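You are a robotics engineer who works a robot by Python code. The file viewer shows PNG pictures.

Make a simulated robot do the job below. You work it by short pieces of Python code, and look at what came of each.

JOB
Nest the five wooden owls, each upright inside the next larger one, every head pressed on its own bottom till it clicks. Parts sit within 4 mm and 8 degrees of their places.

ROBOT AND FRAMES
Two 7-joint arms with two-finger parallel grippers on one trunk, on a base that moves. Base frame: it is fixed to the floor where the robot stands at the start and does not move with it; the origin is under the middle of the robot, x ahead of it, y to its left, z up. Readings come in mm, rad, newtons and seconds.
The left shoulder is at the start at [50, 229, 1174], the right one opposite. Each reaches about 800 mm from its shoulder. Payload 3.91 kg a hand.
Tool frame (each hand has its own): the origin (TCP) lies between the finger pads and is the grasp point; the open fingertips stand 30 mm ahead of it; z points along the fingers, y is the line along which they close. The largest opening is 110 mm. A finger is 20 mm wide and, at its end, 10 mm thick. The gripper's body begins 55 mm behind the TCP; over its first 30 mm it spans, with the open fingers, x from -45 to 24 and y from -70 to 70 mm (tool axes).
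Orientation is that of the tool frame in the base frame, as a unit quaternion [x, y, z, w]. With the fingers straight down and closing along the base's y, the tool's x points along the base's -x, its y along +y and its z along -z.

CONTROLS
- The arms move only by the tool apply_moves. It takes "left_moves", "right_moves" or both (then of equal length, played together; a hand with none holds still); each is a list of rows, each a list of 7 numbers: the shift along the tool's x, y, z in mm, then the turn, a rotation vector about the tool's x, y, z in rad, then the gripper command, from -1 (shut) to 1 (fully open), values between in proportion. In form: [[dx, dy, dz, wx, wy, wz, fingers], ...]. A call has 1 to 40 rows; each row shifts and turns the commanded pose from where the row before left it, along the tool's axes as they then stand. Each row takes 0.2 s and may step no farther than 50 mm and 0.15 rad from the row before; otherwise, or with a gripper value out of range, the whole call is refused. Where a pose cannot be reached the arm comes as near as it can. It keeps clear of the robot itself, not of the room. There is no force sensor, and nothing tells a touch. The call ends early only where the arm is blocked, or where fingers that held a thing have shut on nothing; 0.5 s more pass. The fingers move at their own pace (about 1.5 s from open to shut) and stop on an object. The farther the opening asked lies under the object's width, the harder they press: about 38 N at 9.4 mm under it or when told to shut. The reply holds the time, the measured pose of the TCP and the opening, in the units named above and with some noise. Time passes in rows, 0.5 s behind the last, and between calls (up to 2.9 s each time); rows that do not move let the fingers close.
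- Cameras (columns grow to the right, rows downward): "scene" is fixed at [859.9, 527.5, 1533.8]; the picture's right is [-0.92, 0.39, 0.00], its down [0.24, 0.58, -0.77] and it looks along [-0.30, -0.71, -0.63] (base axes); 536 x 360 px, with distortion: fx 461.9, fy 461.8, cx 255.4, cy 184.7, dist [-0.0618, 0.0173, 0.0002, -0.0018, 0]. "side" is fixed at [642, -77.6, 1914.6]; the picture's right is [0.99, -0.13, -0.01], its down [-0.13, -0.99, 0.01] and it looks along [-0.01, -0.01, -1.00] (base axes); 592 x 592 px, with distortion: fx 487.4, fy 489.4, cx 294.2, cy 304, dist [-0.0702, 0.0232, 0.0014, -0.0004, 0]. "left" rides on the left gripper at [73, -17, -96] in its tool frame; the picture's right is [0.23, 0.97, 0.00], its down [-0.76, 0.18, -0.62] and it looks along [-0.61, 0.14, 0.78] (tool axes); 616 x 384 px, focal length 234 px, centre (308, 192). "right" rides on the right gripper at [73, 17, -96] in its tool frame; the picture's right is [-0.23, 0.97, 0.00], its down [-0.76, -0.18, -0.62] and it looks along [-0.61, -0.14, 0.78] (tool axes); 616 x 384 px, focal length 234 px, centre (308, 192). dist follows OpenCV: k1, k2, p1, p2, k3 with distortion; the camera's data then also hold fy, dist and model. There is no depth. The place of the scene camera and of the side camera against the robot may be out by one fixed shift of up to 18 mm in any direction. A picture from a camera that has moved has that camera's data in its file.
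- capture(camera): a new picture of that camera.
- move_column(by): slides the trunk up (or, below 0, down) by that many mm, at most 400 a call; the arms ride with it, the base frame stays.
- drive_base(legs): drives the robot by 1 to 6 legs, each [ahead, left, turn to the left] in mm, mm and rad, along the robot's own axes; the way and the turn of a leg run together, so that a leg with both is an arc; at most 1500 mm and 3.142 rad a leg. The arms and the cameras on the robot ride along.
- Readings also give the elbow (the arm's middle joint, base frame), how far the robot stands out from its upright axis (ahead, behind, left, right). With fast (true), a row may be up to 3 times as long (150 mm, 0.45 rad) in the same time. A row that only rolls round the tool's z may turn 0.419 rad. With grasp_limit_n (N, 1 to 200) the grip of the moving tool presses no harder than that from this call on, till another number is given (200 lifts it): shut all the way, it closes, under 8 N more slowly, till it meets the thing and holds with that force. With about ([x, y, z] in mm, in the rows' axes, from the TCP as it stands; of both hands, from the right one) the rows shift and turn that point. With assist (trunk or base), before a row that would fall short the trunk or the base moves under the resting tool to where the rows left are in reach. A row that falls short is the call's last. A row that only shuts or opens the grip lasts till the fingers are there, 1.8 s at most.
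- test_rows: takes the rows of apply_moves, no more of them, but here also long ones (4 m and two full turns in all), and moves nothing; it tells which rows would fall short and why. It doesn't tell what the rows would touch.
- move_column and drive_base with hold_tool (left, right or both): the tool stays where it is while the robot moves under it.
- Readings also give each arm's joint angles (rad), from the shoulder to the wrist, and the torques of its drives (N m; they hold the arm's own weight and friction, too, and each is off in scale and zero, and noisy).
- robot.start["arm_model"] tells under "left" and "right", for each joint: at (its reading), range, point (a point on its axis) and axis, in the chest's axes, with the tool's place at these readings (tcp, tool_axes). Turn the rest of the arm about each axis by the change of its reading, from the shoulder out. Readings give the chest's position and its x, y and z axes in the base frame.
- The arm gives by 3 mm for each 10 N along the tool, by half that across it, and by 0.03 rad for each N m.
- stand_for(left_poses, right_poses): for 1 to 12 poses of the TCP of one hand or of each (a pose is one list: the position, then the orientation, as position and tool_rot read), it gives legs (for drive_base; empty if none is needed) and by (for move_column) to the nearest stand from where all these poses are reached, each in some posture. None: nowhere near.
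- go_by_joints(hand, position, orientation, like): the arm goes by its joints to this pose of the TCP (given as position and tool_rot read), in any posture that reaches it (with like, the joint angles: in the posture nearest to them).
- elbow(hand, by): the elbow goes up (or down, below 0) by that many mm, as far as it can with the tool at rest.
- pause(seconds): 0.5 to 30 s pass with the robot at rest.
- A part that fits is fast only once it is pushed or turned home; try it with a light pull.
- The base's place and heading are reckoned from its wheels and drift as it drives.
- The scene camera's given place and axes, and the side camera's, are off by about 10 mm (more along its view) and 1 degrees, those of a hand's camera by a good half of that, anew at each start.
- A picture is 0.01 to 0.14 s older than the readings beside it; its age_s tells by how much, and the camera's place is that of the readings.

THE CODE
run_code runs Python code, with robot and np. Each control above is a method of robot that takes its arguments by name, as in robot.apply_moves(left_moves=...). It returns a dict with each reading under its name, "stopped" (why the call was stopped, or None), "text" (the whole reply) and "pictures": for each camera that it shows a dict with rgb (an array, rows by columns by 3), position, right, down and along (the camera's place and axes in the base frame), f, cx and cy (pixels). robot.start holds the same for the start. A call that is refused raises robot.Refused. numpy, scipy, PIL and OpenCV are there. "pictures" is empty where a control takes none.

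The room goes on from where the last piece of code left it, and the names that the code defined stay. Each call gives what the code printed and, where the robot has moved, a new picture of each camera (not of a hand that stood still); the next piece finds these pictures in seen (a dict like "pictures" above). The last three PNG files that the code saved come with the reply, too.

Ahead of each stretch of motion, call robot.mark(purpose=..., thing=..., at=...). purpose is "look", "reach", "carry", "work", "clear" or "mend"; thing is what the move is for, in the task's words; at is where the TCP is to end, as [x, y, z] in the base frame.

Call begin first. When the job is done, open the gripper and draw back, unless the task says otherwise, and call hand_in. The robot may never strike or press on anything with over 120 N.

Request:
begin()

```text
The code runs in /workdir/runs/start0.
t: 0.0
left_position: [385.3, 158.0, 1120.8]
left_tool_rot: [0.0, 1.0, 0.0, 0.0]
left_width: 109.9
left_joint angles: [1.609, 0.716, -1.15, 1.976, -1.356, 1.965, -1.831]
left_joint torques: [11.87, 1.4, 5.75, 0.86, 0.07, -0.03, 0.0]
left_elbow: [296.8, 417.5, 1192.4]
right_position: [311.6, -165.0, 1187.1]
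right_tool_rot: [0.001, 1.0, 0.001, -0.001]
right_width: 110.0
right_joint angles: [1.965, 0.808, -1.262, 2.103, -1.004, 1.913, -1.702]
right_joint torques: [9.88, -1.06, 4.47, -2.76, 0.03, -0.07, -0.01]
right_elbow: [257.2, -440.1, 1266.7]
trunk travel left (down, up): [-394.0, 109.0]
robot x, y, heading: [0.7, 2.2, -0.002]
stands out: [430.0, 295.0, 487.0, 506.0]
chest position: [-0.3, 0.1, 1173.9]
chest axes: [[1.0, 0.0, 0.0], [0.0, 1.0, 0.0], [0.0, 0.0, 1.0]]
at 0 s; pictures: scene, right, left, side
```

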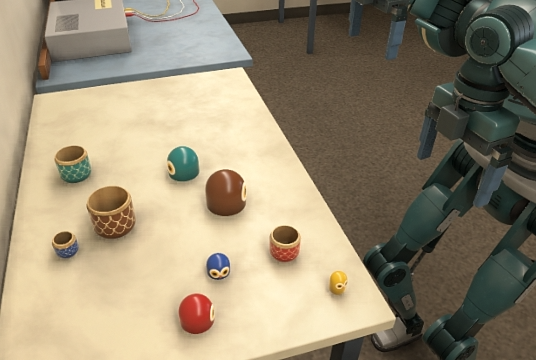

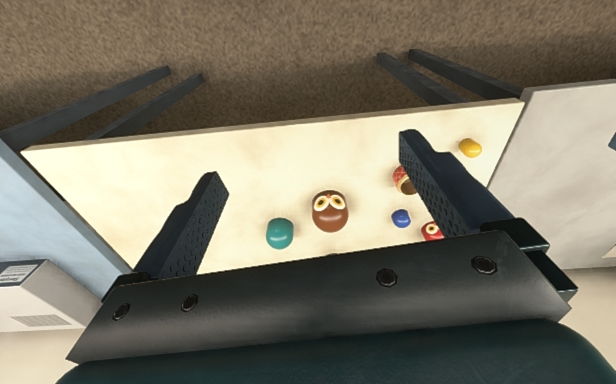

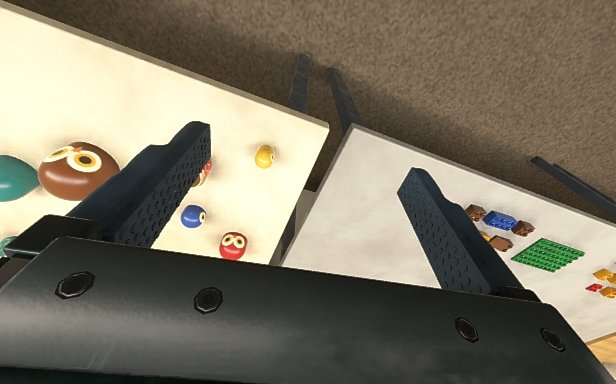

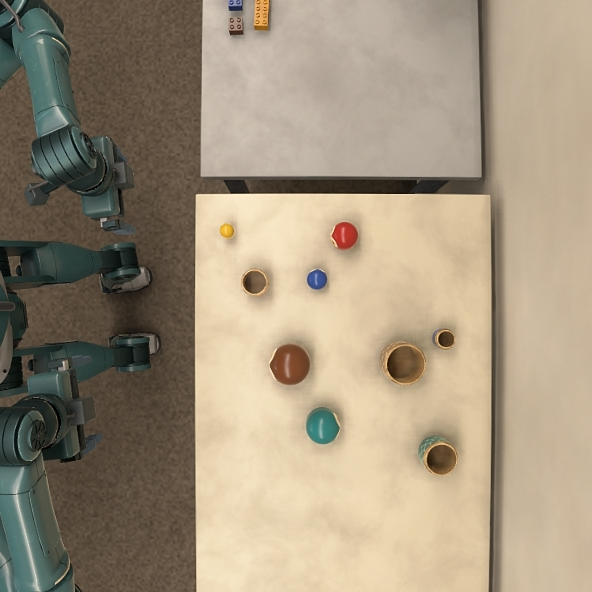

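```python
import cv2, json
from PIL import Image
S=robot.start
print(S.keys())
for k,v in S.items():
    if k not in('pictures',): print(k, v)
for c,p in S['pictures'].items():
    print(c,{k:(v if k!='rgb' else v.shape) for k,v in p.items()})
def save(img,name,crop=None,s=3):
    if crop: img=img[crop[1]:crop[3],crop[0]:crop[2]]
    Image.fromarray(cv2.resize(np.ascontiguousarray(img),None,fx=s,fy=s,interpolation=cv2.INTER_CUBIC)).save(name)
save(S['pictures']['scene']['rgb'],'scene.png',(30,120,380,350),4)
save(S['pictures']['side']['rgb'],'side.png',(190,190,500,500),4)
```

```text
dict_keys(['stopped', 'text', 't', 'left_position', 'left_tool_rot', 'left_width', 'left_joint angles', 'left_joint torques', 'left_elbow', 'right_position', 'right_tool_rot', 'right_width', 'right_joint angles', 'right_joint torques', 'right_elbow', 'trunk travel left (down, up)', 'robot x, y, heading', 'stands out', 'chest position', 'chest axes', 'pictures', 'arm_model'])
stopped None
text t: 0.0
left_position: [385.3, 158.0, 1120.8]
left_tool_rot: [0.0, 1.0, 0.0, 0.0]
left_width: 109.9
left_joint angles: [1.609, 0.716, -1.15, 1.976, -1.356, 1.965, -1.831]
left_joint torques: [11.87, 1.4, 5.75, 0.86, 0.07, -0.03, 0.0]
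left_elbow: [296.8, 417.5, 1192.4]
right_position: [311.6, -165.0, 1187.1]
right_tool_rot: [0.001, 1.0, 0.001, -0.001]
right_width: 110.0
right_joint angles: [1.965, 0.808, -1.262, 2.103, -1.004, 1.913, -1.702]
right_joint torques: [9.88, -1.06, 4.47, -2.76, 0.03, -0.07, -0.01]
right_elbow: [257.2, -440.1, 1266.7]
trunk travel left (down, up): [-394.0, 109.0]
robot x, y, heading: [0.7, 2.2, -0.002]
stands out: [430.0, 295.0, 487.0, 506.0]
chest position: [-0.3, 0.1, 1173.9]
chest axes: [[1.0, 0.0, 0.0], [0.0, 1.0, 0.0], [0.0, 0.0, 1.0]]
t 0.0
left_position [385.3, 158.0, 1120.8]
left_tool_rot [0.0, 1.0, 0.0, 0.0]
left_width 109.9
left_joint angles [1.609, 0.716, -1.15, 1.976, -1.356, 1.965, -1.831]
left_joint torques [11.87, 1.4, 5.75, 0.86, 0.07, -0.03, 0.0]
left_elbow [296.8, 417.5, 1192.4]
right_position [311.6, -165.0, 1187.1]
right_tool_rot [0.001, 1.0, 0.001, -0.001]
right_width 110.0
right_joint angles [1.965, 0.808, -1.262, 2.103, -1.004, 1.913, -1.702]
right_joint torques [9.88, -1.06, 4.47, -2.76, 0.03, -0.07, -0.01]
right_elbow [257.2, -440.1, 1266.7]
trunk travel left (down, up) [-394.0, 109.0]
robot x, y, heading [0.7, 2.2, -0.002]
stands out [430.0, 295.0, 487.0, 506.0]
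chest position [-0.3, 0.1, 1173.9]
chest axes [[1.0, 0.0, 0.0], [0.0, 1.0, 0.0], [0.0, 0.0, 1.0]]
arm_model {'left': {'at': [1.60989, 0.71646, -1.14965, 1.97641, -1.3556, 1.96611, -1.83155], 'range': [[-1.15192, 2.96706], [-0.40143, 2.56563], [-2.56563, 2.56563], [0.03491, 2.51327], [-2.86234, 2.86234], [-2.00713, 2.00713], [-3.00197, 3.00197]], 'point': [[50.0, 164.6, 0.0], [50.0, 229.0, 0.0], [120.1, 290.1, 2.7], [295.3, 418.8, 17.8], [336.6, 339.9, 58.7], [385.2, 158.0, 137.3], [385.2, 158.0, 82.3]], 'axis': [[0.0, -1.0, 0.0], [-0.0391, 0.0, 0.9992], [-0.7536, -0.6567, -0.0295], [0.3039, -0.3083, -0.9015], [-0.2382, 0.8916, -0.3852], [0.9661, 0.2583, 0.0004], [-0.0005, 0.0, 1.0]], 'slides': [False, False, False, False, False, False, False], 'tcp': [385.3, 158.0, -52.7], 'tool_axes': [[-1.0, -0.0005, -0.0005], [-0.0005, 1.0, 0.0], [0.0005, 0.0, -1.0]]}, 'right': {'at': [1.96507, 0.80791, -1.26135, 2.10365, -1.00409, 1.91218, -1.70135], 'range': [[-1.15192, 2.96706], [-0.40143, 2.56563], [-2.56563, 2.56563], [0.03491, 2.51327], [-2.86234, 2.86234], [-2.00713, 2.00713], [-3.00197, 3.00197]], 'point': [[50.0, -164.6, 0.0], [50.0, -229.0, 0.0], [109.3, -296.2, 24.7], [258.2, -439.9, 93.2], [286.2, -356.0, 135.5], [311.2, -165.4, 203.9], [311.2, -165.4, 148.9]], 'axis': [[0.0, -1.0, 0.0], [0.3842, 0.0, -0.9233], [0.638, -0.7228, 0.2655], [-0.5691, -0.2104, 0.7949], [0.1227, 0.9341, 0.3351], [-0.9915, 0.1303, 0.0], [0.0001, 0.0004, -1.0]], 'slides': [False, False, False, False, False, False, False], 'tcp': [311.3, -165.3, 13.9], 'tool_axes': [[-1.0, 0.0001, -0.0001], [0.0001, 1.0, 0.0004], [0.0001, 0.0004, -1.0]]}}
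scene {'position': array([ 859.9,  527.5, 1533.8]), 'right': array([-0.922 ,  0.3871,  0.    ]), 'down': array([ 0.2449,  0.5834, -0.7744]), 'along': array([-0.2997, -0.714 , -0.6327]), 'f': 461.9, 'cx': 255.4, 'cy': 184.7, 'fy': 461.8, 'dist': array([-0.0618,  0.0173,  0.0002, -0.0018,  0.    ]), 'model': 'radial', 'age_s': 0.114, 'rgb': (360, 536, 3)}
right {'position': array([ 238.3, -148.4, 1284.9]), 'right': array([ 2.274e-01,  9.738e-01, -1.000e-04]), 'down': array([ 0.7613, -0.1777,  0.6235]), 'along': array([ 0.6072, -0.1418, -0.7819]), 'f': 234.1, 'cx': 308.0, 'cy': 192.0, 'age_s': 0.112, 'rgb': (384, 616, 3)}
left {'position': array([ 313.3,  141.3, 1217.2]), 'right': array([-0.2283,  0.9736, -0.0013]), 'down': array([0.7612, 0.1793, 0.6232]), 'along': array([ 0.6069,  0.1413, -0.7821]), 'f': 234.1, 'cx': 308.0, 'cy': 192.0, 'age_s': 0.128, 'rgb': (384, 616, 3)}
side {'position': array([ 642. ,  -77.6, 1914.6]), 'right': array([ 0.9909, -0.1343, -0.0107]), 'down': array([-0.1342, -0.9909,  0.0069]), 'along': array([-0.0115, -0.0054, -0.9999]), 'f': 487.4, 'cx': 294.2, 'cy': 304.0, 'fy': 489.4, 'dist': array([-0.0702,  0.0232,  0.0014, -0.0004,  0.    ]), 'model': 'radial', 'age_s': 0.124, 'rgb': (592, 592, 3)}
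at 0 s; pictures: scene.png, side.png
```

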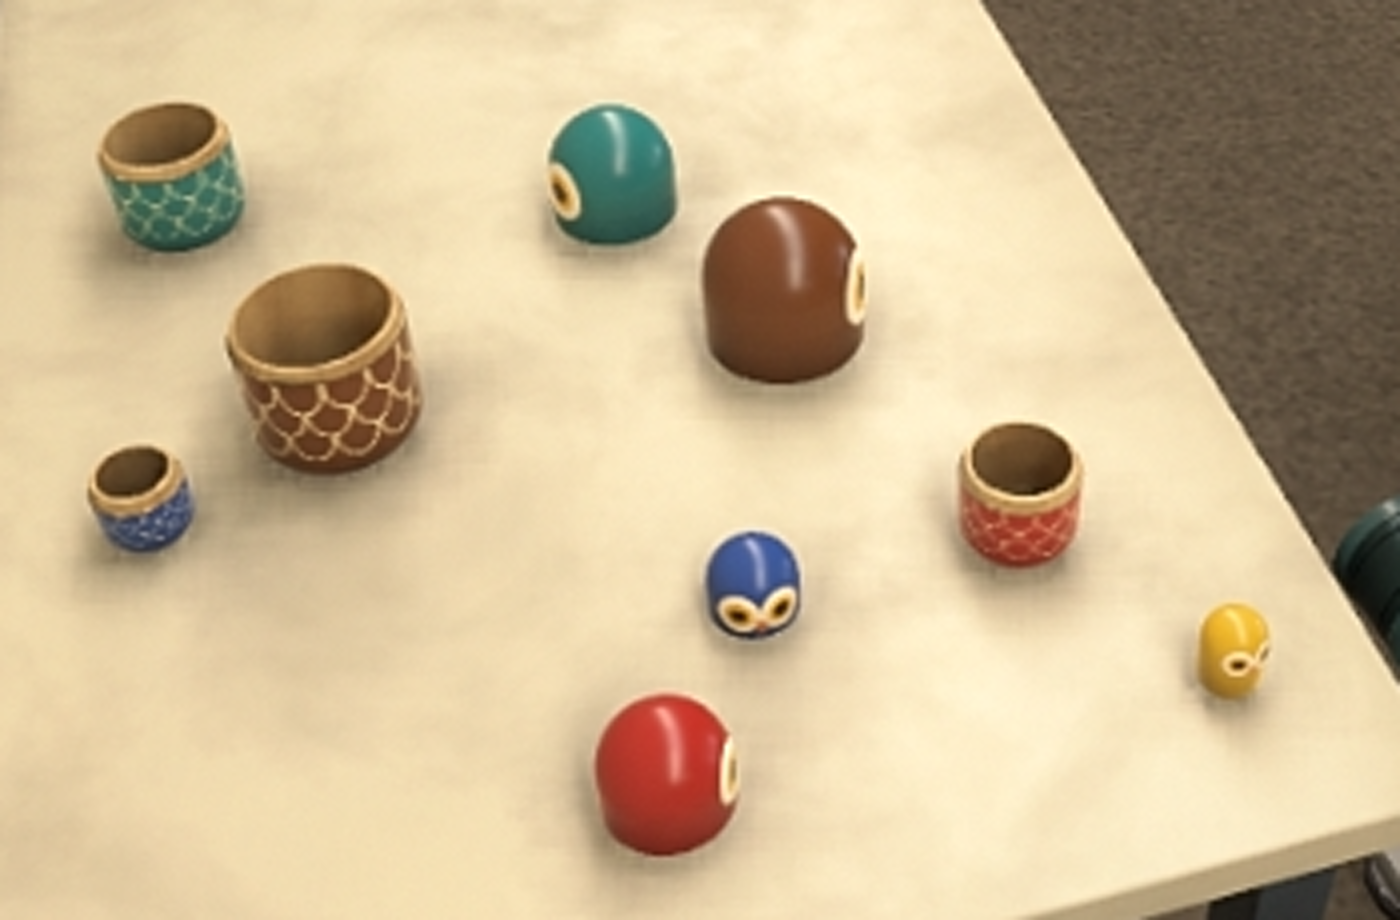

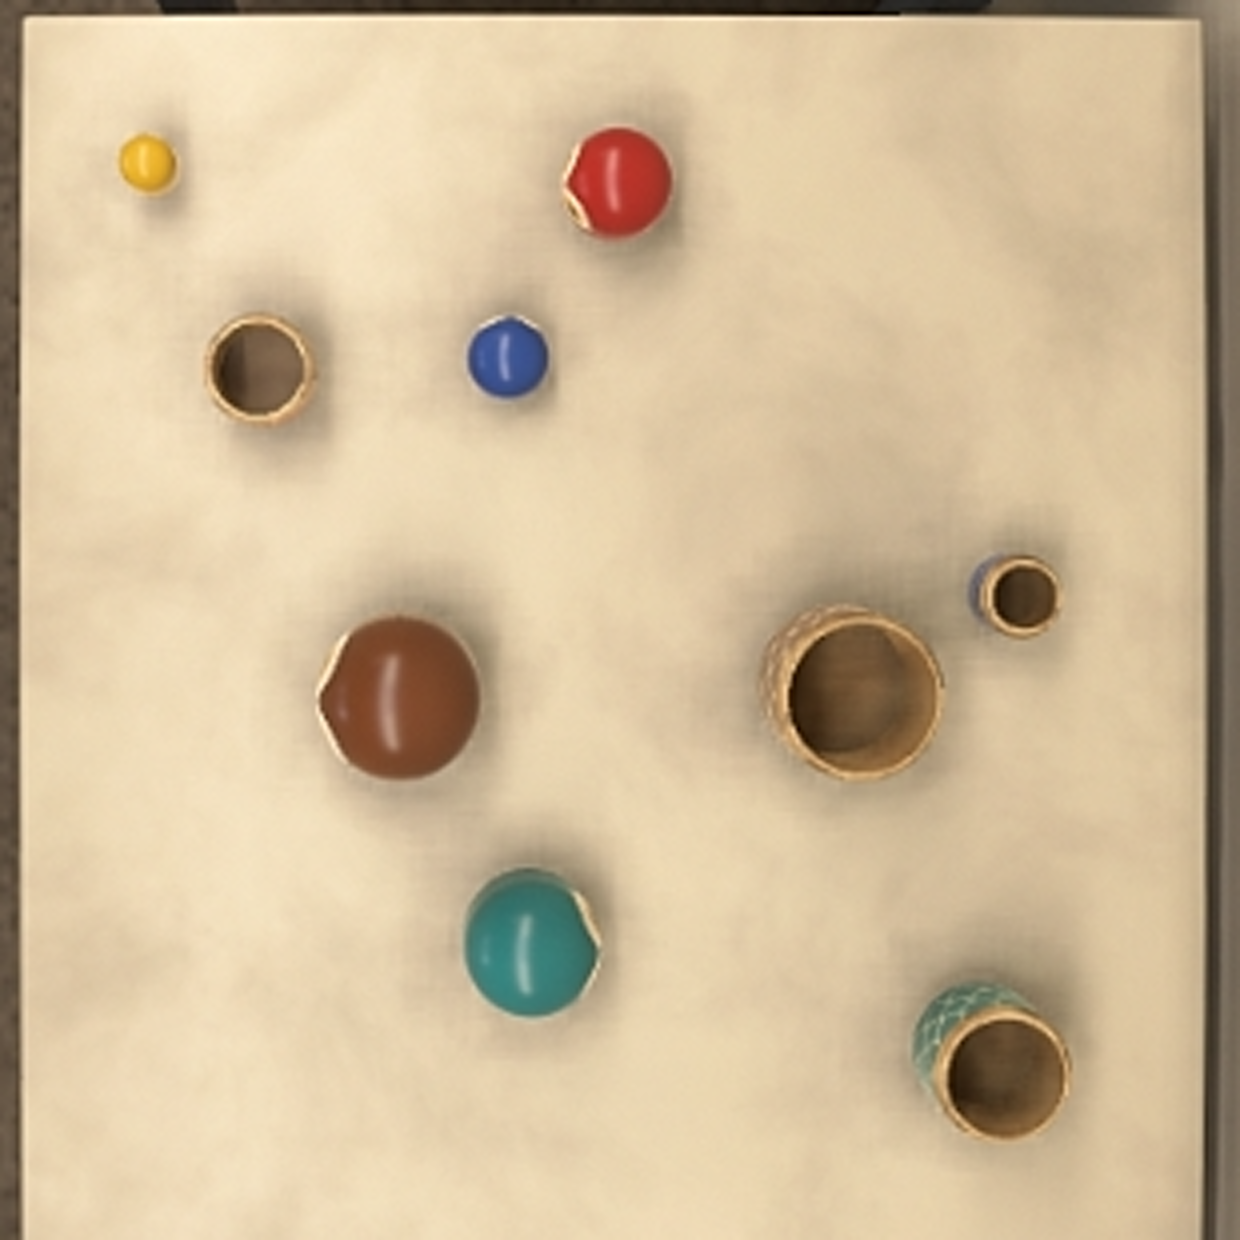

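```python
def cap(c,n=6):
    acc=None
    for i in range(n):
        r=robot.capture(camera=c); p=r['pictures'][c]
        acc=p['rgb'].astype(float) if acc is None else acc+p['rgb']
    q=dict(p); q['rgb']=(acc/n).round().astype(np.uint8); q['f32']=acc/n
    q['read']={k:v for k,v in r.items() if k not in('pictures','text')}
    return q
P0={c:cap(c,5) for c in ['scene','side','left','right']}
print(P0['right']['read'])
for c in P0: print(c,{k:v for k,v in P0[c].items() if k not in('rgb','f32','read')})
save(P0['right']['rgb'],'r.png',(240,110,520,270),5)
save(P0['left']['rgb'],'l.png',(0,100,340,280),4)
save(P0['scene']['rgb'],'scene.png',(30,120,380,350),4)
```

```text
{'stopped': None, 'taken': ''}
scene {'position': array([ 859.9,  527.5, 1533.8]), 'right': array([-0.922 ,  0.3871,  0.    ]), 'down': array([ 0.2449,  0.5834, -0.7744]), 'along': array([-0.2997, -0.714 , -0.6327]), 'f': 461.9, 'cx': 255.4, 'cy': 184.7, 'fy': 461.8, 'dist': array([-0.0618,  0.0173,  0.0002, -0.0018,  0.    ]), 'model': 'radial', 'age_s': 0.114}
side {'position': array([ 642. ,  -77.6, 1914.6]), 'right': array([ 0.9909, -0.1343, -0.0107]), 'down': array([-0.1342, -0.9909,  0.0069]), 'along': array([-0.0115, -0.0054, -0.9999]), 'f': 487.4, 'cx': 294.2, 'cy': 304.0, 'fy': 489.4, 'dist': array([-0.0702,  0.0232,  0.0014, -0.0004,  0.    ]), 'model': 'radial', 'age_s': 0.124}
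left {'position': array([ 313.3,  141.3, 1217.2]), 'right': array([-0.2283,  0.9736, -0.0013]), 'down': array([0.7612, 0.1793, 0.6232]), 'along': array([ 0.6069,  0.1413, -0.7821]), 'f': 234.1, 'cx': 308.0, 'cy': 192.0, 'age_s': 0.128}
right {'position': array([ 238.3, -148.4, 1284.9]), 'right': array([ 2.274e-01,  9.738e-01, -1.000e-04]), 'down': array([ 0.7613, -0.1777,  0.6235]), 'along': array([ 0.6072, -0.1418, -0.7819]), 'f': 234.1, 'cx': 308.0, 'cy': 192.0, 'age_s': 0.112}
at 0 s; pictures: r.png, l.png, scene.png
```

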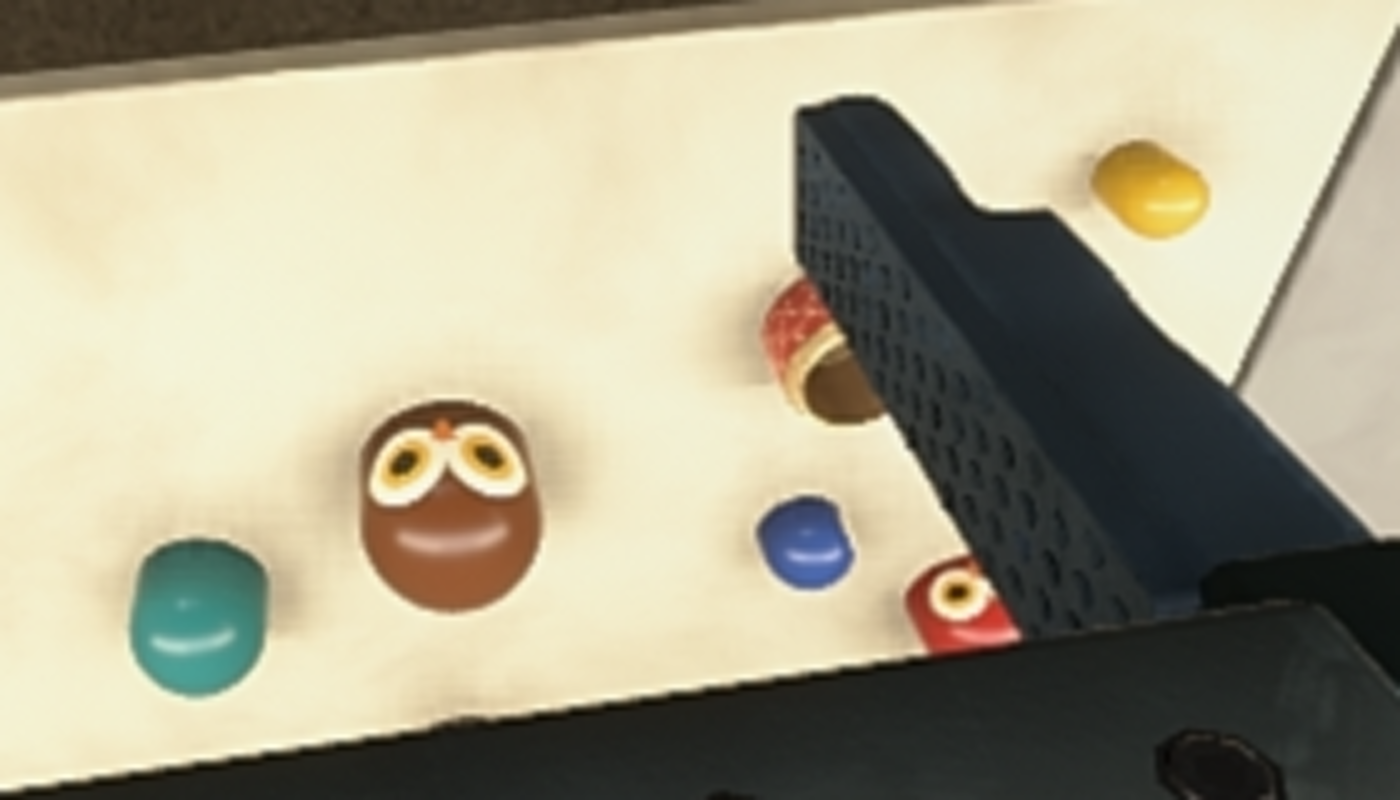

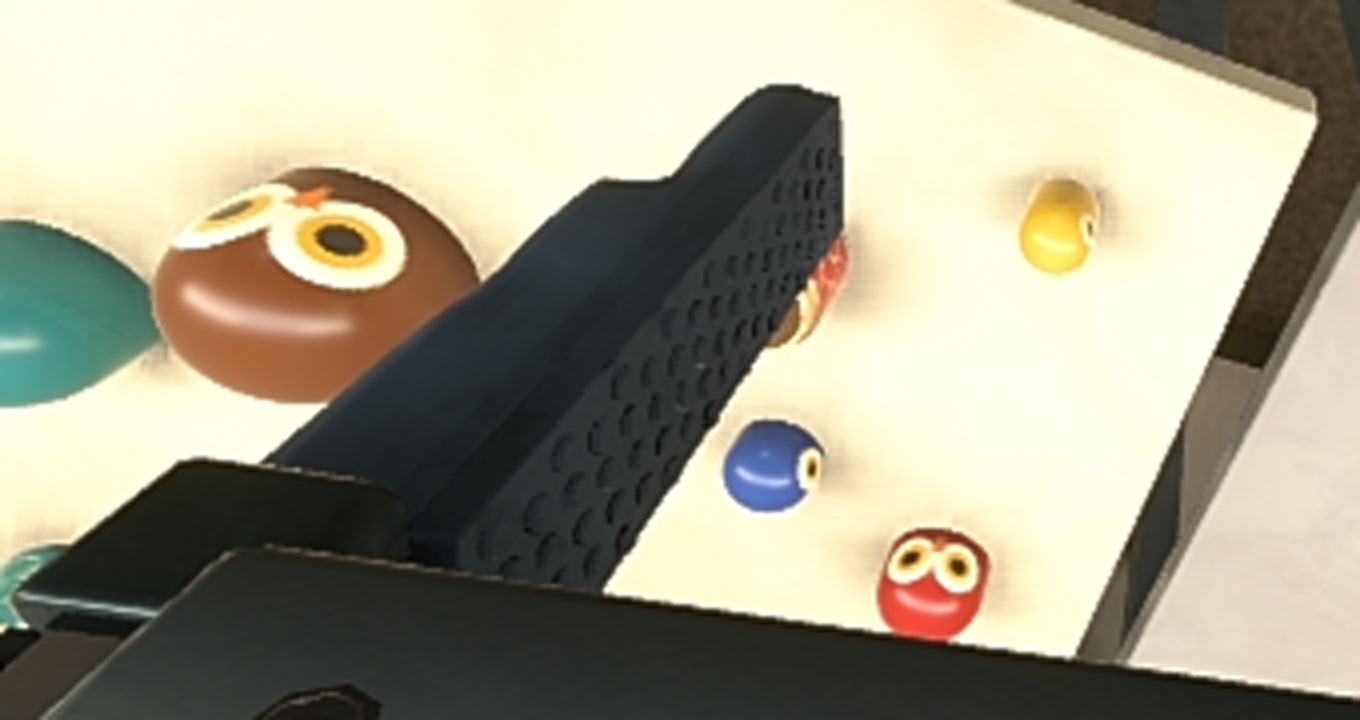

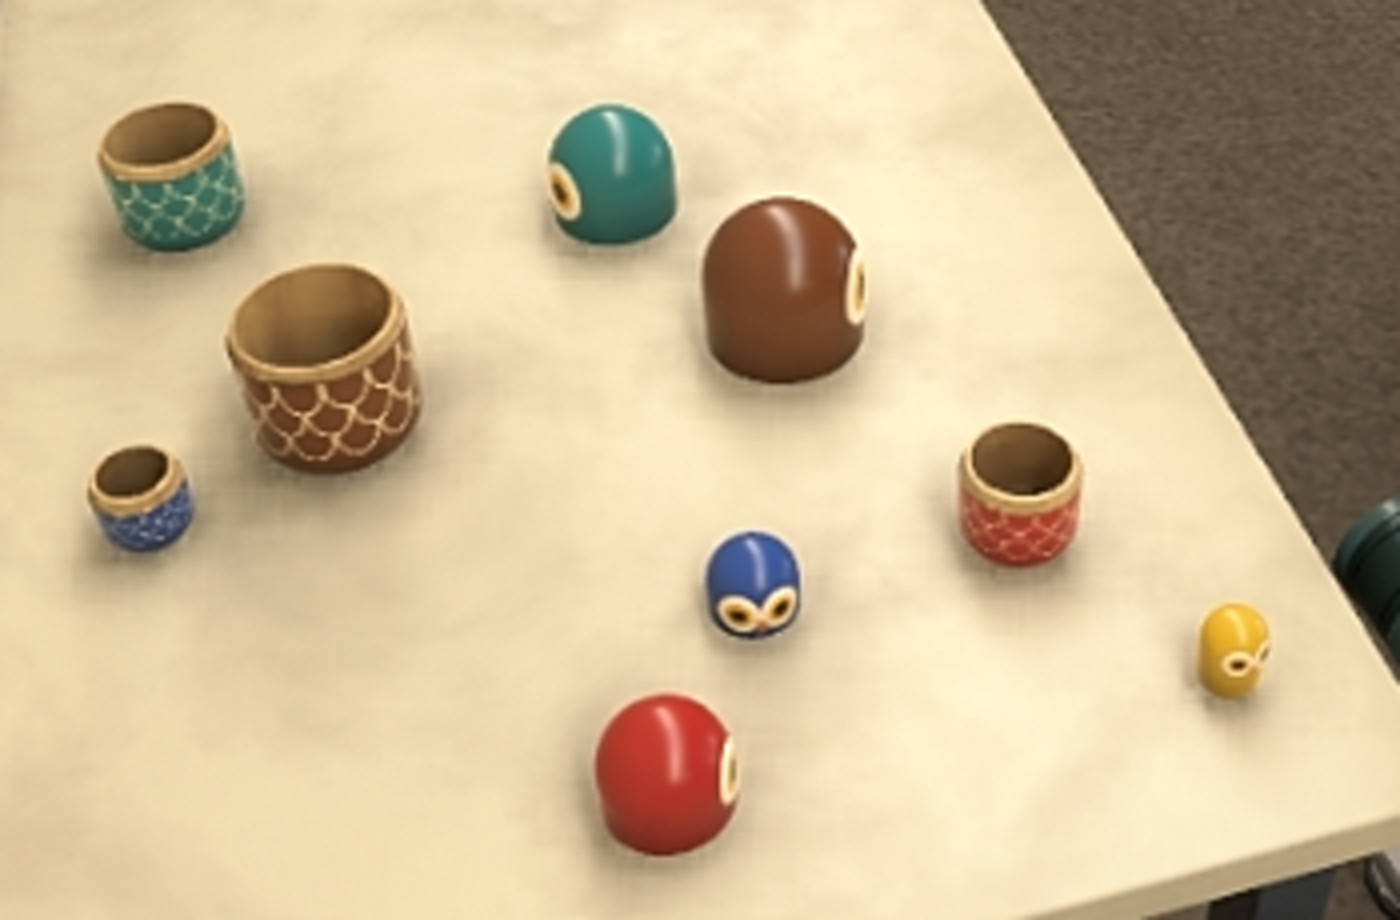

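```python
from scipy.spatial.transform import Rotation as Rot
from scipy.optimize import least_squares
def camR(p):
    R=np.array([p['right'],p['down'],p['along']],float)
    u,s,vt=np.linalg.svd(R); return u@vt
def K(p): return np.array([[p['f'],0,p['cx']],[0,p.get('fy',p['f']),p['cy']],[0,0,1.]])
def proj(p,X):
    X=np.atleast_2d(X); c=(X-p['position'])@camR(p).T
    x=c[:,0]/c[:,2]; y=c[:,1]/c[:,2]
    if 'dist' in p:
        k1,k2,p1,p2,k3=p['dist']; r2=x*x+y*y; d=1+k1*r2+k2*r2*r2
        x,y=x*d+2*p1*x*y+p2*(r2+2*x*x), y*d+p1*(r2+2*y*y)+2*p2*x*y
    return np.c_[x*p['f']+p['cx'], y*p.get('fy',p['f'])+p['cy']]
def ray(p,uv):
    uv=np.atleast_2d(np.array(uv,float))
    n=cv2.undistortPoints(uv.reshape(-1,1,2),K(p),np.array(p.get('dist',np.zeros(5)),float)).reshape(-1,2)
    d=np.c_[n,np.ones(len(n))]@camR(p)
    return d/np.linalg.norm(d,axis=1,keepdims=True)
def tri(obs):
    A=np.zeros((3,3));b=np.zeros(3)
    for p,uv in obs:
        d=ray(p,uv)[0];M=np.eye(3)-np.outer(d,d);A+=M;b+=M@p['position']
    X=np.linalg.solve(A,b)
    return X,[np.round(proj(p,X)[0]-uv,1) for p,uv in obs]
def onz(p,uv,z):
    d=ray(p,uv); t=(z-p['position'][2])/d[:,2]; return p['position']+d*t[:,None]
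np.set_printoptions(precision=3,suppress=True,linewidth=160)
sc=lambda x,y:(30+x/4-.375,120+y/4-.375)
sd=lambda x,y:(190+x/4-.375,190+y/4-.375)
rr=lambda x,y:(240+x/5-.4,110+y/5-.4)
ll=lambda x,y:(x/4-.375,100+y/4-.375)
pts={'corner':dict(scene=(395,321),side=sd(24,17),right=(521,99),left=ll(1318,118)),
'yellow':dict(scene=sc(1234,650),side=sd(148,164),right=rr(1150,189),left=ll(1059,226)),
'blueH':dict(scene=sc(753,585),side=sd(508,358),right=rr(805,542),left=ll(773,466)),
'redH':dict(scene=sc(666,774),side=sd(617,183),left=ll(934,583)),
'brownH':dict(scene=sc(783,290),side=sd(400,697),right=rr(451,505)),
'tealH':dict(scene=sc(612,174),side=sd(532,942),right=rr(199,617)),
'redRim':dict(scene=sc(1021,460),side=sd(259,367)),
'blueRim':dict(scene=sc(133,472),side=sd(1024,597)),
'brownRim':dict(scene=sc(316,316),side=sd(864,699)),
'tealRim':dict(scene=sc(162,134),side=sd(1008,1077)),
}
for k,v in pts.items():
    print(k,'fixed',tri([(P0[c],v[c]) for c in('scene','side')]))
    if 'left' in v and 'right' in v: print('    hands',tri([(P0[c],v[c]) for c in('left','right')]))
print(np.abs(P0['side']['f32']-S['pictures']['side']['rgb']).mean())
```

```text
corner fixed (array([446.406, 187.59 , 835.339]), [array([ 1.2, -0.1]), array([0.9, 0.4])])
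    hands (array([469.256, 216.335, 824.332]), [array([ 0.4, -1.1]), array([-0.2,  1.1])])
yellow fixed (array([509.286,  91.502, 864.828]), [array([ 1.8, -0.1]), array([1.4, 0.5])])
    hands (array([526.584, 114.233, 865.739]), [array([ 0. , -0.1]), array([0. , 0.1])])
blueH fixed (array([692.353, -38.64 , 853.547]), [array([ 3.8, -0.2]), array([3.3, 0.6])])
    hands (array([703.997, -15.533, 863.134]), [array([ 0.2, -1. ]), array([0.2, 0.8])])
redH fixed (array([763.447,  47.995, 853.032]), [array([ 3.8, -0.2]), array([3. , 0.4])])
brownH fixed (array([ 611.938, -210.442,  878.935]), [array([ 4.1, -0.2]), array([4.2, 0.8])])
tealH fixed (array([ 666.827, -349.908,  878.359]), [array([ 4.9, -0.1]), array([5.4, 0.8])])
redRim fixed (array([559.294, -27.353, 896.999]), [array([ 2.9, -0.2]), array([2.6, 0.7])])
blueRim fixed (array([ 953.314, -201.874,  878.009]), [array([6.6, 0.1]), array([5.9, 0.1])])
brownRim fixed (array([ 851.415, -238.118,  917.236]), [array([5.5, 0.1]), array([5.3, 0.4])])
tealRim fixed (array([ 906.482, -445.921,  909.602]), [array([6.4, 0.5]), array([7. , 0.5])])
0.6662061343438026
at 0 s; pictures: none, as the robot has not moved
```

```python
def toolR(yaw=0,pitch=0,flip=False):
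    R=Rot.from_euler('z',yaw,degrees=True)*Rot.from_euler('y',-pitch,degrees=True)*Rot.from_quat([0,1,0,0])
    if flip: R=R*Rot.from_euler('z',180,degrees=True)
    return R
print(toolR(0,30).as_matrix())
A={'yellow':(526,114),'blueH':(704,-15),'redH':(775,70),'brownH':(624,-187),'tealH':(678,-326),'redB':(573,-4),'blueB':(963,-179),'brownB':(862,-215),'tealB':(917,-422)}
for pitch in (0,15,30,45):
    q=list(toolR(0,pitch).as_quat())
    for hand in('right','left'):
        try:
            r=robot.stand_for(**{hand+'_poses':[[x,y,915]+q for x,y in A.values()]})
            print(pitch,hand,r['text'])
        except Exception as e: print(pitch,hand,e)
    r=robot.stand_for(right_poses=[[963,-179,915]+q]); print('   blueB only',r['text'])
save(P0['side']['rgb'],'side.png',(0,0,300,592),2)
save(P0['scene']['rgb'],'scene.png',(300,0,536,360),3)
```

```text
[[-0.866  0.     0.5  ]
 [ 0.     1.     0.   ]
 [-0.5    0.    -0.866]]
0 right legs: [[225.0, -375.0, 0.0], [0.0, 0.0, 1.571]]
by: -200.0
0 left legs: [[225.0, -225.0, 0.0], [0.0, 0.0, -1.571]]
by: -200.0
   blueB only legs: [[225.0, -75.0, 0.0], [0.0, 0.0, 1.047]]
by: -200.0
15 right legs: [[225.0, -75.0, 0.0], [0.0, 0.0, 0.524]]
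by: -200.0
15 left legs: [[150.0, -225.0, 0.0], [0.0, 0.0, -1.571]]
by: 0.0
   blueB only legs: [[225.0, -75.0, 0.0], [0.0, 0.0, 1.047]]
by: -200.0
30 right legs: [[225.0, -75.0, 0.0], [0.0, 0.0, 0.262]]
by: 0.0
30 left legs: [[150.0, -300.0, 0.0], [0.0, 0.0, -1.047]]
by: 100.0
   blueB only legs: [[225.0, -75.0, 0.0], [0.0, 0.0, 0.524]]
by: -200.0
45 right legs: [[150.0, -75.0, 0.0], [0.0, 0.0, 0.524]]
by: 0.0
45 left legs: [[150.0, -300.0, 0.0], [0.0, 0.0, -1.047]]
by: 100.0
   blueB only legs: [[225.0, -75.0, 0.0], [0.0, 0.0, 0.524]]
by: -200.0
at 0 s; pictures: scene, side, side.png, scene.png
```

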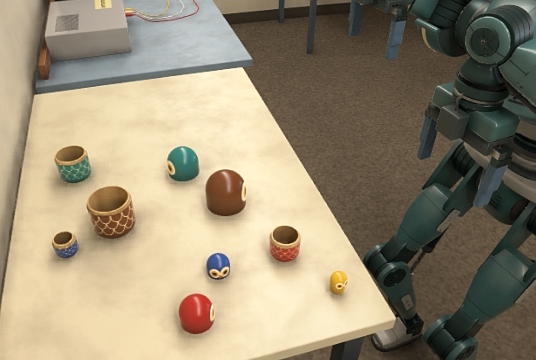

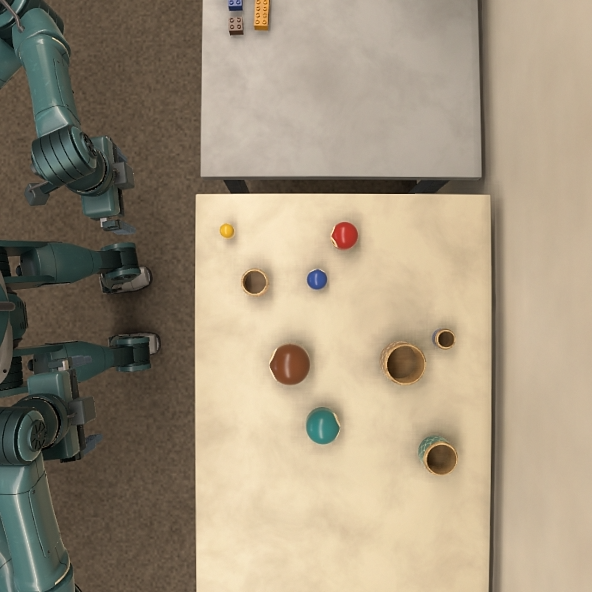

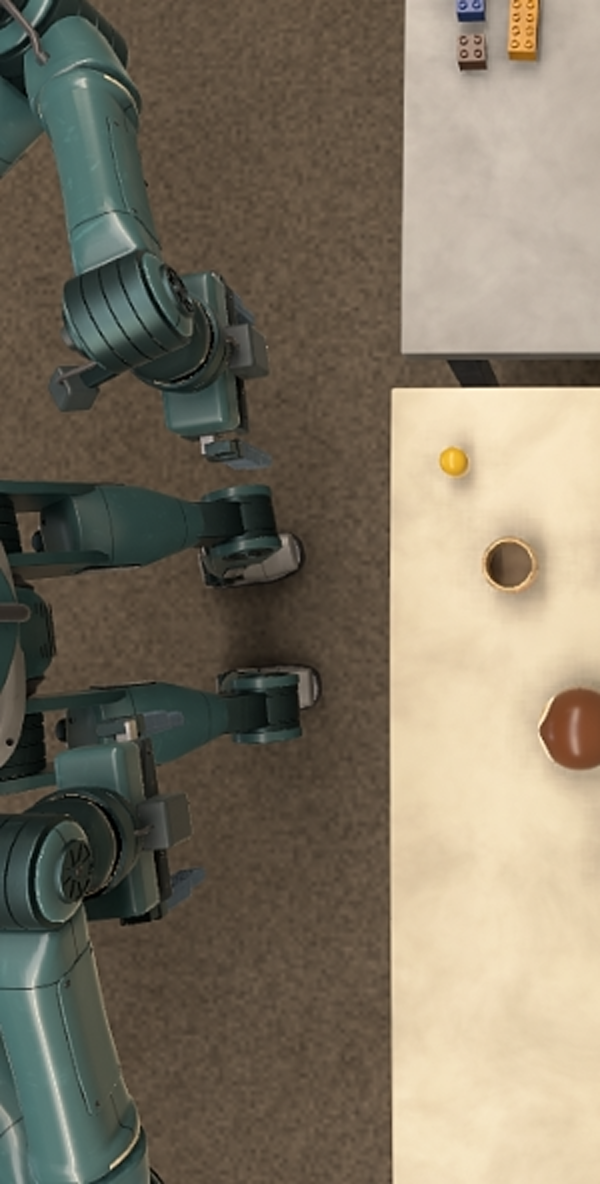

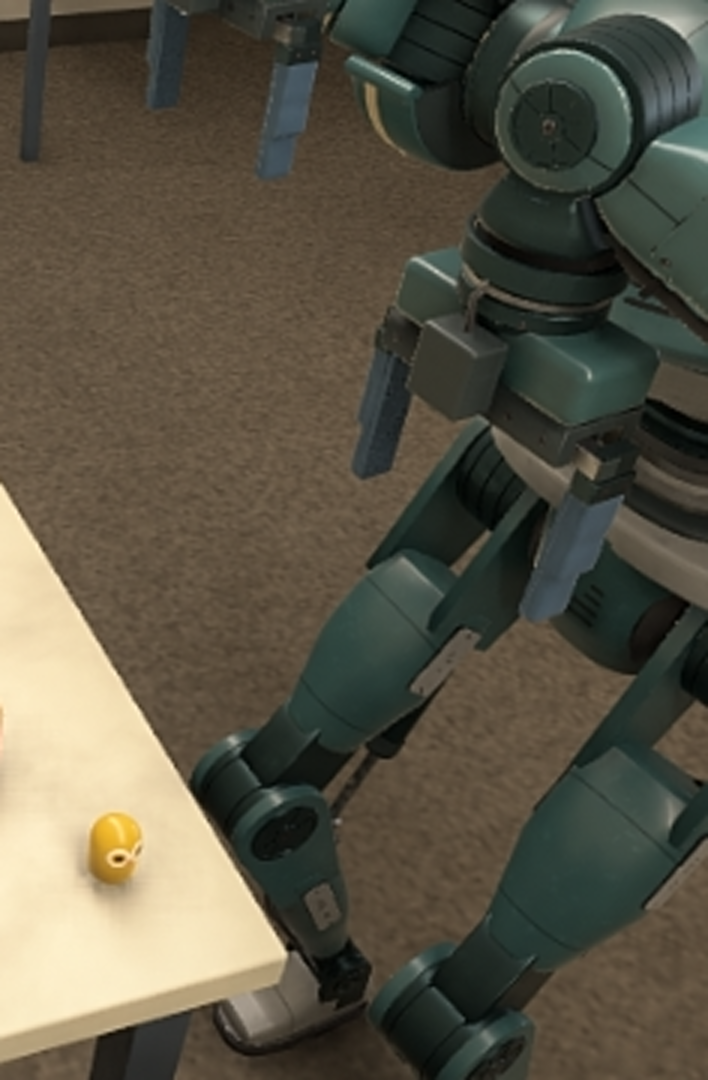

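```python
print('leg foot',tri([(P0['left'],(302,57)),(P0['right'],(383,57))]))
print('leg2 foot',tri([(P0['left'],(333,70)),(P0['right'],(414,52))]))
print('table far corner',onz(P0['right'],(21,151),835),onz(P0['right'],(521,99),835),onz(P0['scene'],(243,68),835))
print('knee R',tri([(P0['side'],(130,353)),(P0['scene'],(300+255/3,795/3))]))
print('knee L',tri([(P0['side'],(120,261)),(P0['scene'],(300+450/3,1020/3))]))
for z in (900,1000,1100,1200): print('torso front',z,onz(P0['side'],(10,330),z), onz(P0['side'],(26,318),z-200))
M=S['arm_model']['right']
def fk(q,M=M):
    R=np.eye(3);t=np.zeros(3);pts=[]
    for i in range(7):
        p=np.array(M['point'][i]);a=np.array(M['axis'][i]);a=a/np.linalg.norm(a)
        pts.append(R@p+t)
        Ri=Rot.from_rotvec(a*(q[i]-M['at'][i])).as_matrix()
        t=R@(p-Ri@p)+t;R=R@Ri
    return R@np.array(M['tcp'])+t,R@np.array(M['tool_axes']).T,np.array(pts)
lo,hi=np.array(M['range']).T
def ik(p,R,q0):
    mid=(lo+hi)/2
    def f(q):
        t,Rm,pts=fk(q)
        return np.r_[t-p,300*Rot.from_matrix(Rm@R.T).as_rotvec(),1.0*((q-mid)/(hi-lo)*2)**3,0.2*(q-q0)]
    r=least_squares(f,np.clip(q0,lo+1e-3,hi-1e-3),bounds=(lo,hi)); return r.x,np.linalg.norm(r.fun[:6])
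for bx,by,h in [(215,-110,40),(210,-130,45),(200,-130,50)]:
    print(bx,by,h)
    Rb=Rot.from_euler('z',h,degrees=True).as_matrix()
    for k,(x,y) in A.items():
        for z in (875 if k[-1]!='B' else 910,1010):
            p=Rb.T@(np.array([x,y,z])-[bx,by,1174]);q,e=ik(p,Rb.T@toolR(20).as_matrix(),np.array(M['at']))
            print('  ',k,z,q.round(2),round(e,1),'margin',np.minimum(q-lo,hi-q).min().round(2),'elbow',fk(q)[2][3].round())
```

```text
leg foot (array([499.577, 153.628,  24.768]), [array([-0.5,  1.1]), array([ 0.2, -1.2])])
leg2 foot (array([523.763, 310.489, -20.754]), [array([-0.3,  0.6]), array([ 0.1, -0.6])])
table far corner [[ 336.805 -807.18   835.   ]] [[461.848 207.649 835.   ]] [[ 319.838 -870.024  835.   ]]
knee R (array([ 126.081, -169.585,  462.774]), [array([3.8, 1.2]), array([ 3.9, -0.5])])
knee L (array([123.459, 112.171, 458.406]), [array([1. , 0.4]), array([ 1.3, -0.1])])
torso front 900 [[ 19.789 -55.833 900.   ]] [[-56.195 -26.912 700.   ]]
torso front 1000 [[  81.115  -57.978 1000.   ]] [[  1.288 -31.085 800.   ]]
torso front 1100 [[ 142.44   -60.123 1100.   ]] [[ 58.772 -35.258 900.   ]]
torso front 1200 [[ 203.766  -62.269 1200.   ]] [[ 116.255  -39.431 1000.   ]]
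215 -110 40
   yellow 875 [ 1.47  0.35 -1.81  1.83 -1.74  1.34 -1.28] 0.0 margin 0.67 elbow [ 346. -318.  -36.]
   yellow 1010 [ 1.83  0.37 -1.76  1.89 -1.37  1.4  -1.31] 0.0 margin 0.6 elbow [ 337. -322.   72.]
   blueH 875 [ 1.38  0.93 -1.68  1.84 -1.76  1.35 -1.85] 0.0 margin 0.65 elbow [ 247. -466.  -41.]
   blueH 1010 [ 1.77  0.96 -1.73  1.9  -1.46  1.53 -1.86] 0.0 margin 0.47 elbow [ 242. -471.   35.]
   redH 875 [ 1.43  0.63 -1.69  1.32 -1.63  1.34 -2.09] 0.0 margin 0.66 elbow [ 309. -396.  -40.]
   redH 1010 [ 1.74  0.66 -1.75  1.38 -1.43  1.52 -2.08] 0.0 margin 0.49 elbow [ 305. -403.   39.]
   brownH 875 [ 0.88  1.53 -1.35  2.4  -1.94  1.28 -1.87] 0.0 margin 0.11 elbow [  77. -538.  -16.]
   brownH 1010 [ 1.17  1.62 -1.06  2.49 -1.47  1.63 -1.92] 0.0 margin 0.03 elbow [  57. -539.    8.]
   tealH 875 [ 0.67  1.96 -1.34  2.22 -1.7   0.89 -2.45] 0.0 margin 0.29 elbow [  -9. -523.   82.]
   tealH 1010 [ 1.13  2.12 -1.2   2.29 -1.41  1.42 -2.59] 0.0 margin 0.22 elbow [ -79. -503.   69.]
   redB 910 [ 1.5   0.8  -1.76  2.2  -1.76  1.4  -1.37] 0.0 margin 0.31 elbow [ 279. -438.  -20.]
   redB 1010 [ 1.82  0.81 -1.75  2.23 -1.43  1.47 -1.39] 0.0 margin 0.28 elbow [ 272. -440.   53.]
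   blueB 910 [ 1.42  0.98 -1.57  0.85 -1.55  1.42 -2.92] 0.0 margin 0.08 elbow [ 237. -475.  -29.]
   blueB 1010 [ 1.68  1.   -1.67  0.89 -1.52  1.6  -2.91] 0.0 margin 0.09 elbow [ 233. -480.   17.]
   brownB 910 [ 1.3   1.35 -1.48  1.52 -1.62  1.4  -2.62] 0.0 margin 0.38 elbow [ 134. -527.  -21.]
   brownB 1010 [ 1.63  1.37 -1.55  1.55 -1.56  1.64 -2.62] 0.0 margin 0.37 elbow [ 130. -529.    5.]
   tealB 910 [ 1.21  1.59 -1.47  1.29 -1.57  1.3  -3.  ] 44.0 margin 0.0 elbow [  65. -539.   -3.]
   tealB 1010 [ 0.65  1.65 -0.65  1.31 -1.57  1.56 -3.  ] 45.8 margin 0.0 elbow [  56. -539.   19.]
210 -130 45
   yellow 875 [ 1.46  0.42 -1.79  1.83 -1.74  1.34 -1.26] 0.0 margin 0.67 elbow [ 339. -337.  -37.]
   yellow 1010 [ 1.82  0.43 -1.77  1.89 -1.38  1.42 -1.29] 0.0 margin 0.59 elbow [ 331. -341.   69.]
   blueH 875 [ 1.35  1.   -1.65  1.86 -1.76  1.35 -1.83] 0.0 margin 0.65 elbow [ 228. -480.  -41.]
   blueH 1010 [ 1.76  1.03 -1.72  1.92 -1.48  1.55 -1.83] 0.0 margin 0.46 elbow [ 223. -485.   30.]
   redH 875 [ 1.42  0.71 -1.68  1.34 -1.64  1.34 -2.07] 0.0 margin 0.66 elbow [ 295. -416.  -40.]
   redH 1010 [ 1.74  0.74 -1.75  1.4  -1.44  1.53 -2.06] 0.0 margin 0.48 elbow [ 290. -423.   36.]
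   brownH 875 [ 0.81  1.6  -1.31  2.42 -1.95  1.24 -1.82] 0.0 margin 0.09 elbow [  61. -539.   -3.]
   brownH 1010 [ 0.54  1.82 -0.51  2.51 -1.41  1.42 -1.91] 0.0 margin 0.01 elbow [  30. -532.   67.]
   tealH 875 [ 0.66  2.03 -1.4   2.25 -1.7   0.82 -2.4 ] 0.0 margin 0.27 elbow [ -21. -515.   98.]
   tealH 1010 [ 1.2   2.21 -1.27  2.32 -1.41  1.42 -2.57] 0.0 margin 0.19 elbow [-105. -490.   67.]
   redB 910 [ 1.48  0.87 -1.74  2.21 -1.76  1.41 -1.35] 0.0 margin 0.31 elbow [ 265. -453.  -23.]
   redB 1010 [ 1.81  0.88 -1.74  2.24 -1.44  1.49 -1.36] 0.0 margin 0.28 elbow [ 258. -454.   48.]
   blueB 910 [ 1.4   1.09 -1.55  0.91 -1.55  1.41 -2.89] 0.0 margin 0.12 elbow [ 210. -494.  -28.]
   blueB 1010 [ 1.68  1.11 -1.66  0.94 -1.54  1.6  -2.87] 0.0 margin 0.13 elbow [ 205. -498.   15.]
   brownB 910 [ 1.21  1.45 -1.4   1.56 -1.61  1.38 -2.59] 0.0 margin 0.41 elbow [ 106. -534.  -17.]
   brownB 1010 [ 1.53  1.47 -1.45  1.58 -1.57  1.66 -2.59] 0.0 margin 0.35 elbow [ 102. -535.    0.]
   tealB 910 [ 1.54  1.69 -1.79  1.31 -1.57  1.31 -3.  ] 39.7 margin 0.0 elbow [  34. -539.   -4.]
   tealB 1010 [ 1.2   1.73 -1.19  1.33 -1.57  1.57 -3.  ] 41.2 margin 0.0 elbow [  25. -538.   18.]
200 -130 50
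   yellow 875 [ 1.44  0.55 -1.78  1.9  -1.77  1.35 -1.24] 0.0 margin 0.61 elbow [ 321. -375.  -39.]
   yellow 1010 [ 1.82  0.57 -1.77  1.96 -1.4   1.44 -1.26] 0.0 margin 0.55 elbow [ 314. -380.   63.]
   blueH 875 [ 1.29  1.15 -1.59  1.9  -1.77  1.35 -1.84] 0.0 margin 0.61 elbow [ 190. -503.  -40.]
   blueH 1010 [ 1.73  1.18 -1.67  1.96 -1.5   1.59 -1.84] 0.0 margin 0.42 elbow [ 184. -508.   19.]
   redH 875 [ 1.39  0.86 -1.65  1.4  -1.65  1.34 -2.06] 0.0 margin 0.66 elbow [ 265. -450.  -40.]
   redH 1010 [ 1.74  0.89 -1.74  1.46 -1.46  1.55 -2.05] 0.0 margin 0.46 elbow [ 259. -457.   31.]
   brownH 875 [ 0.71  1.75 -1.29  2.44 -1.93  1.11 -1.82] 0.0 margin 0.07 elbow [  30. -537.   32.]
   brownH 1010 [ 0.99  1.92 -0.96  2.51 -1.41  1.45 -1.98] 2.3 margin 0.0 elbow [ -20. -526.   59.]
   tealH 875 [ 0.64  2.13 -1.49  2.23 -1.64  0.71 -2.47] 0.0 margin 0.28 elbow [ -37. -502.  120.]
   tealH 1010 [ 1.28  2.33 -1.35  2.3  -1.42  1.45 -2.64] 0.0 margin 0.21 elbow [-141. -467.   61.]
   redB 910 [ 1.43  1.01 -1.7   2.26 -1.79  1.43 -1.35] 0.0 margin 0.25 elbow [ 229. -482.  -28.]
   redB 1010 [ 1.79  1.02 -1.72  2.29 -1.46  1.53 -1.36] 0.0 margin 0.22 elbow [ 224. -484.   36.]
   blueB 910 [ 1.35  1.21 -1.51  0.93 -1.55  1.41 -2.91] 0.0 margin 0.09 elbow [ 175. -512.  -27.]
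   blueB 1010 [ 1.67  1.24 -1.63  0.96 -1.56  1.62 -2.89] 0.0 margin 0.11 elbow [ 170. -515.   11.]
   brownB 910 [ 1.04  1.57 -1.28  1.56 -1.57  1.34 -2.63] 0.0 margin 0.37 elbow [  69. -539.   -4.]
   brownB 1010 [ 1.18  1.6  -1.11  1.59 -1.56  1.64 -2.63] 0.0 margin 0.37 elbow [  61. -539.    5.]
   tealB 910 [ 1.49  1.8  -1.77  1.31 -1.57  1.29 -3.  ] 47.8 margin 0.0 elbow [  -1. -535.   -0.]
   tealB 1010 [ 1.32  1.84 -1.34  1.34 -1.57  1.55 -3.  ] 50.1 margin 0.0 elbow [ -10. -533.   20.]
at 0 s; pictures: none, as the robot has not moved
```

```python
def ony(p,uv,y):
    d=ray(p,uv); t=(y-p['position'][1])/d[:,1]; return p['position']+d*t[:,None]
s3=lambda x,y:(300+x/3,y/3)
print('R hip',ony(P0['scene'],s3(490,470),-165))
print('L hip',ony(P0['scene'],s3(715,665),115))
print('R thigh top front',ony(P0['scene'],s3(405,555),-165))
for y in(-20,-80,-120): print('waist ring',y,ony(P0['scene'],s3(500,450),y),ony(P0['scene'],s3(600,550),y+60))
print('chest front',ony(P0['scene'],s3(350,70),-60),ony(P0['scene'],s3(420,165),-60))
def q_of(yaw): return list(toolR(yaw).as_quat())
yaws=dict(yellow=-75,blueH=-75,blueB=-75,redB=-50,redH=-20,tealB=-20,tealH=-20,brownB=-20,brownH=-20)
for z in (900,950,1000,1050):
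    r=robot.stand_for(right_poses=[[x,y,z]+q_of(yaws[k]) for k,(x,y) in A.items()]); print(z,r['text'])
    r=robot.stand_for(right_poses=[[963,-179,z]+q_of(-75)]); print('  blueB',r['text'])
save(P0['scene']['rgb'],'scene.png',(380,0,536,260),5)
```

```text
R hip [[ -29.676 -165.     826.888]]
L hip [[ 21.876 115.    854.766]]
R thigh top front [[  43.114 -165.     752.773]]
waist ring -20 [[153.417 -20.    991.102]] [[ 91.788  40.    927.422]]
waist ring -80 [[ 75.994 -80.    931.629]] [[ -2.749 -20.    852.791]]
waist ring -120 [[  24.379 -120.     891.979]] [[-65.774 -60.    803.037]]
chest front [[ 324.44  -60.   1265.64]] [[ 255.103  -60.    1199.335]]
900 legs: [[225.0, -375.0, 0.0], [0.0, 0.0, 1.571]]
by: -200.0
  blueB legs: [[225.0, -75.0, 0.0], [0.0, 0.0, 1.047]]
by: -200.0
950 legs: [[225.0, -150.0, 0.0], [0.0, 0.0, 1.047]]
by: -200.0
  blueB legs: [[225.0, -75.0, 0.0], [0.0, 0.0, 1.047]]
by: -200.0
1000 legs: [[225.0, -150.0, 0.0], [0.0, 0.0, 1.047]]
by: -200.0
  blueB legs: [[225.0, -75.0, 0.0], [0.0, 0.0, 1.571]]
by: 0.0
1050 legs: [[225.0, -300.0, 0.0], [0.0, 0.0, 1.571]]
by: -200.0
  blueB legs: [[225.0, -75.0, 0.0], [0.0, 0.0, 1.571]]
by: 0.0
at 0 s; pictures: scene, side, scene.png
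```

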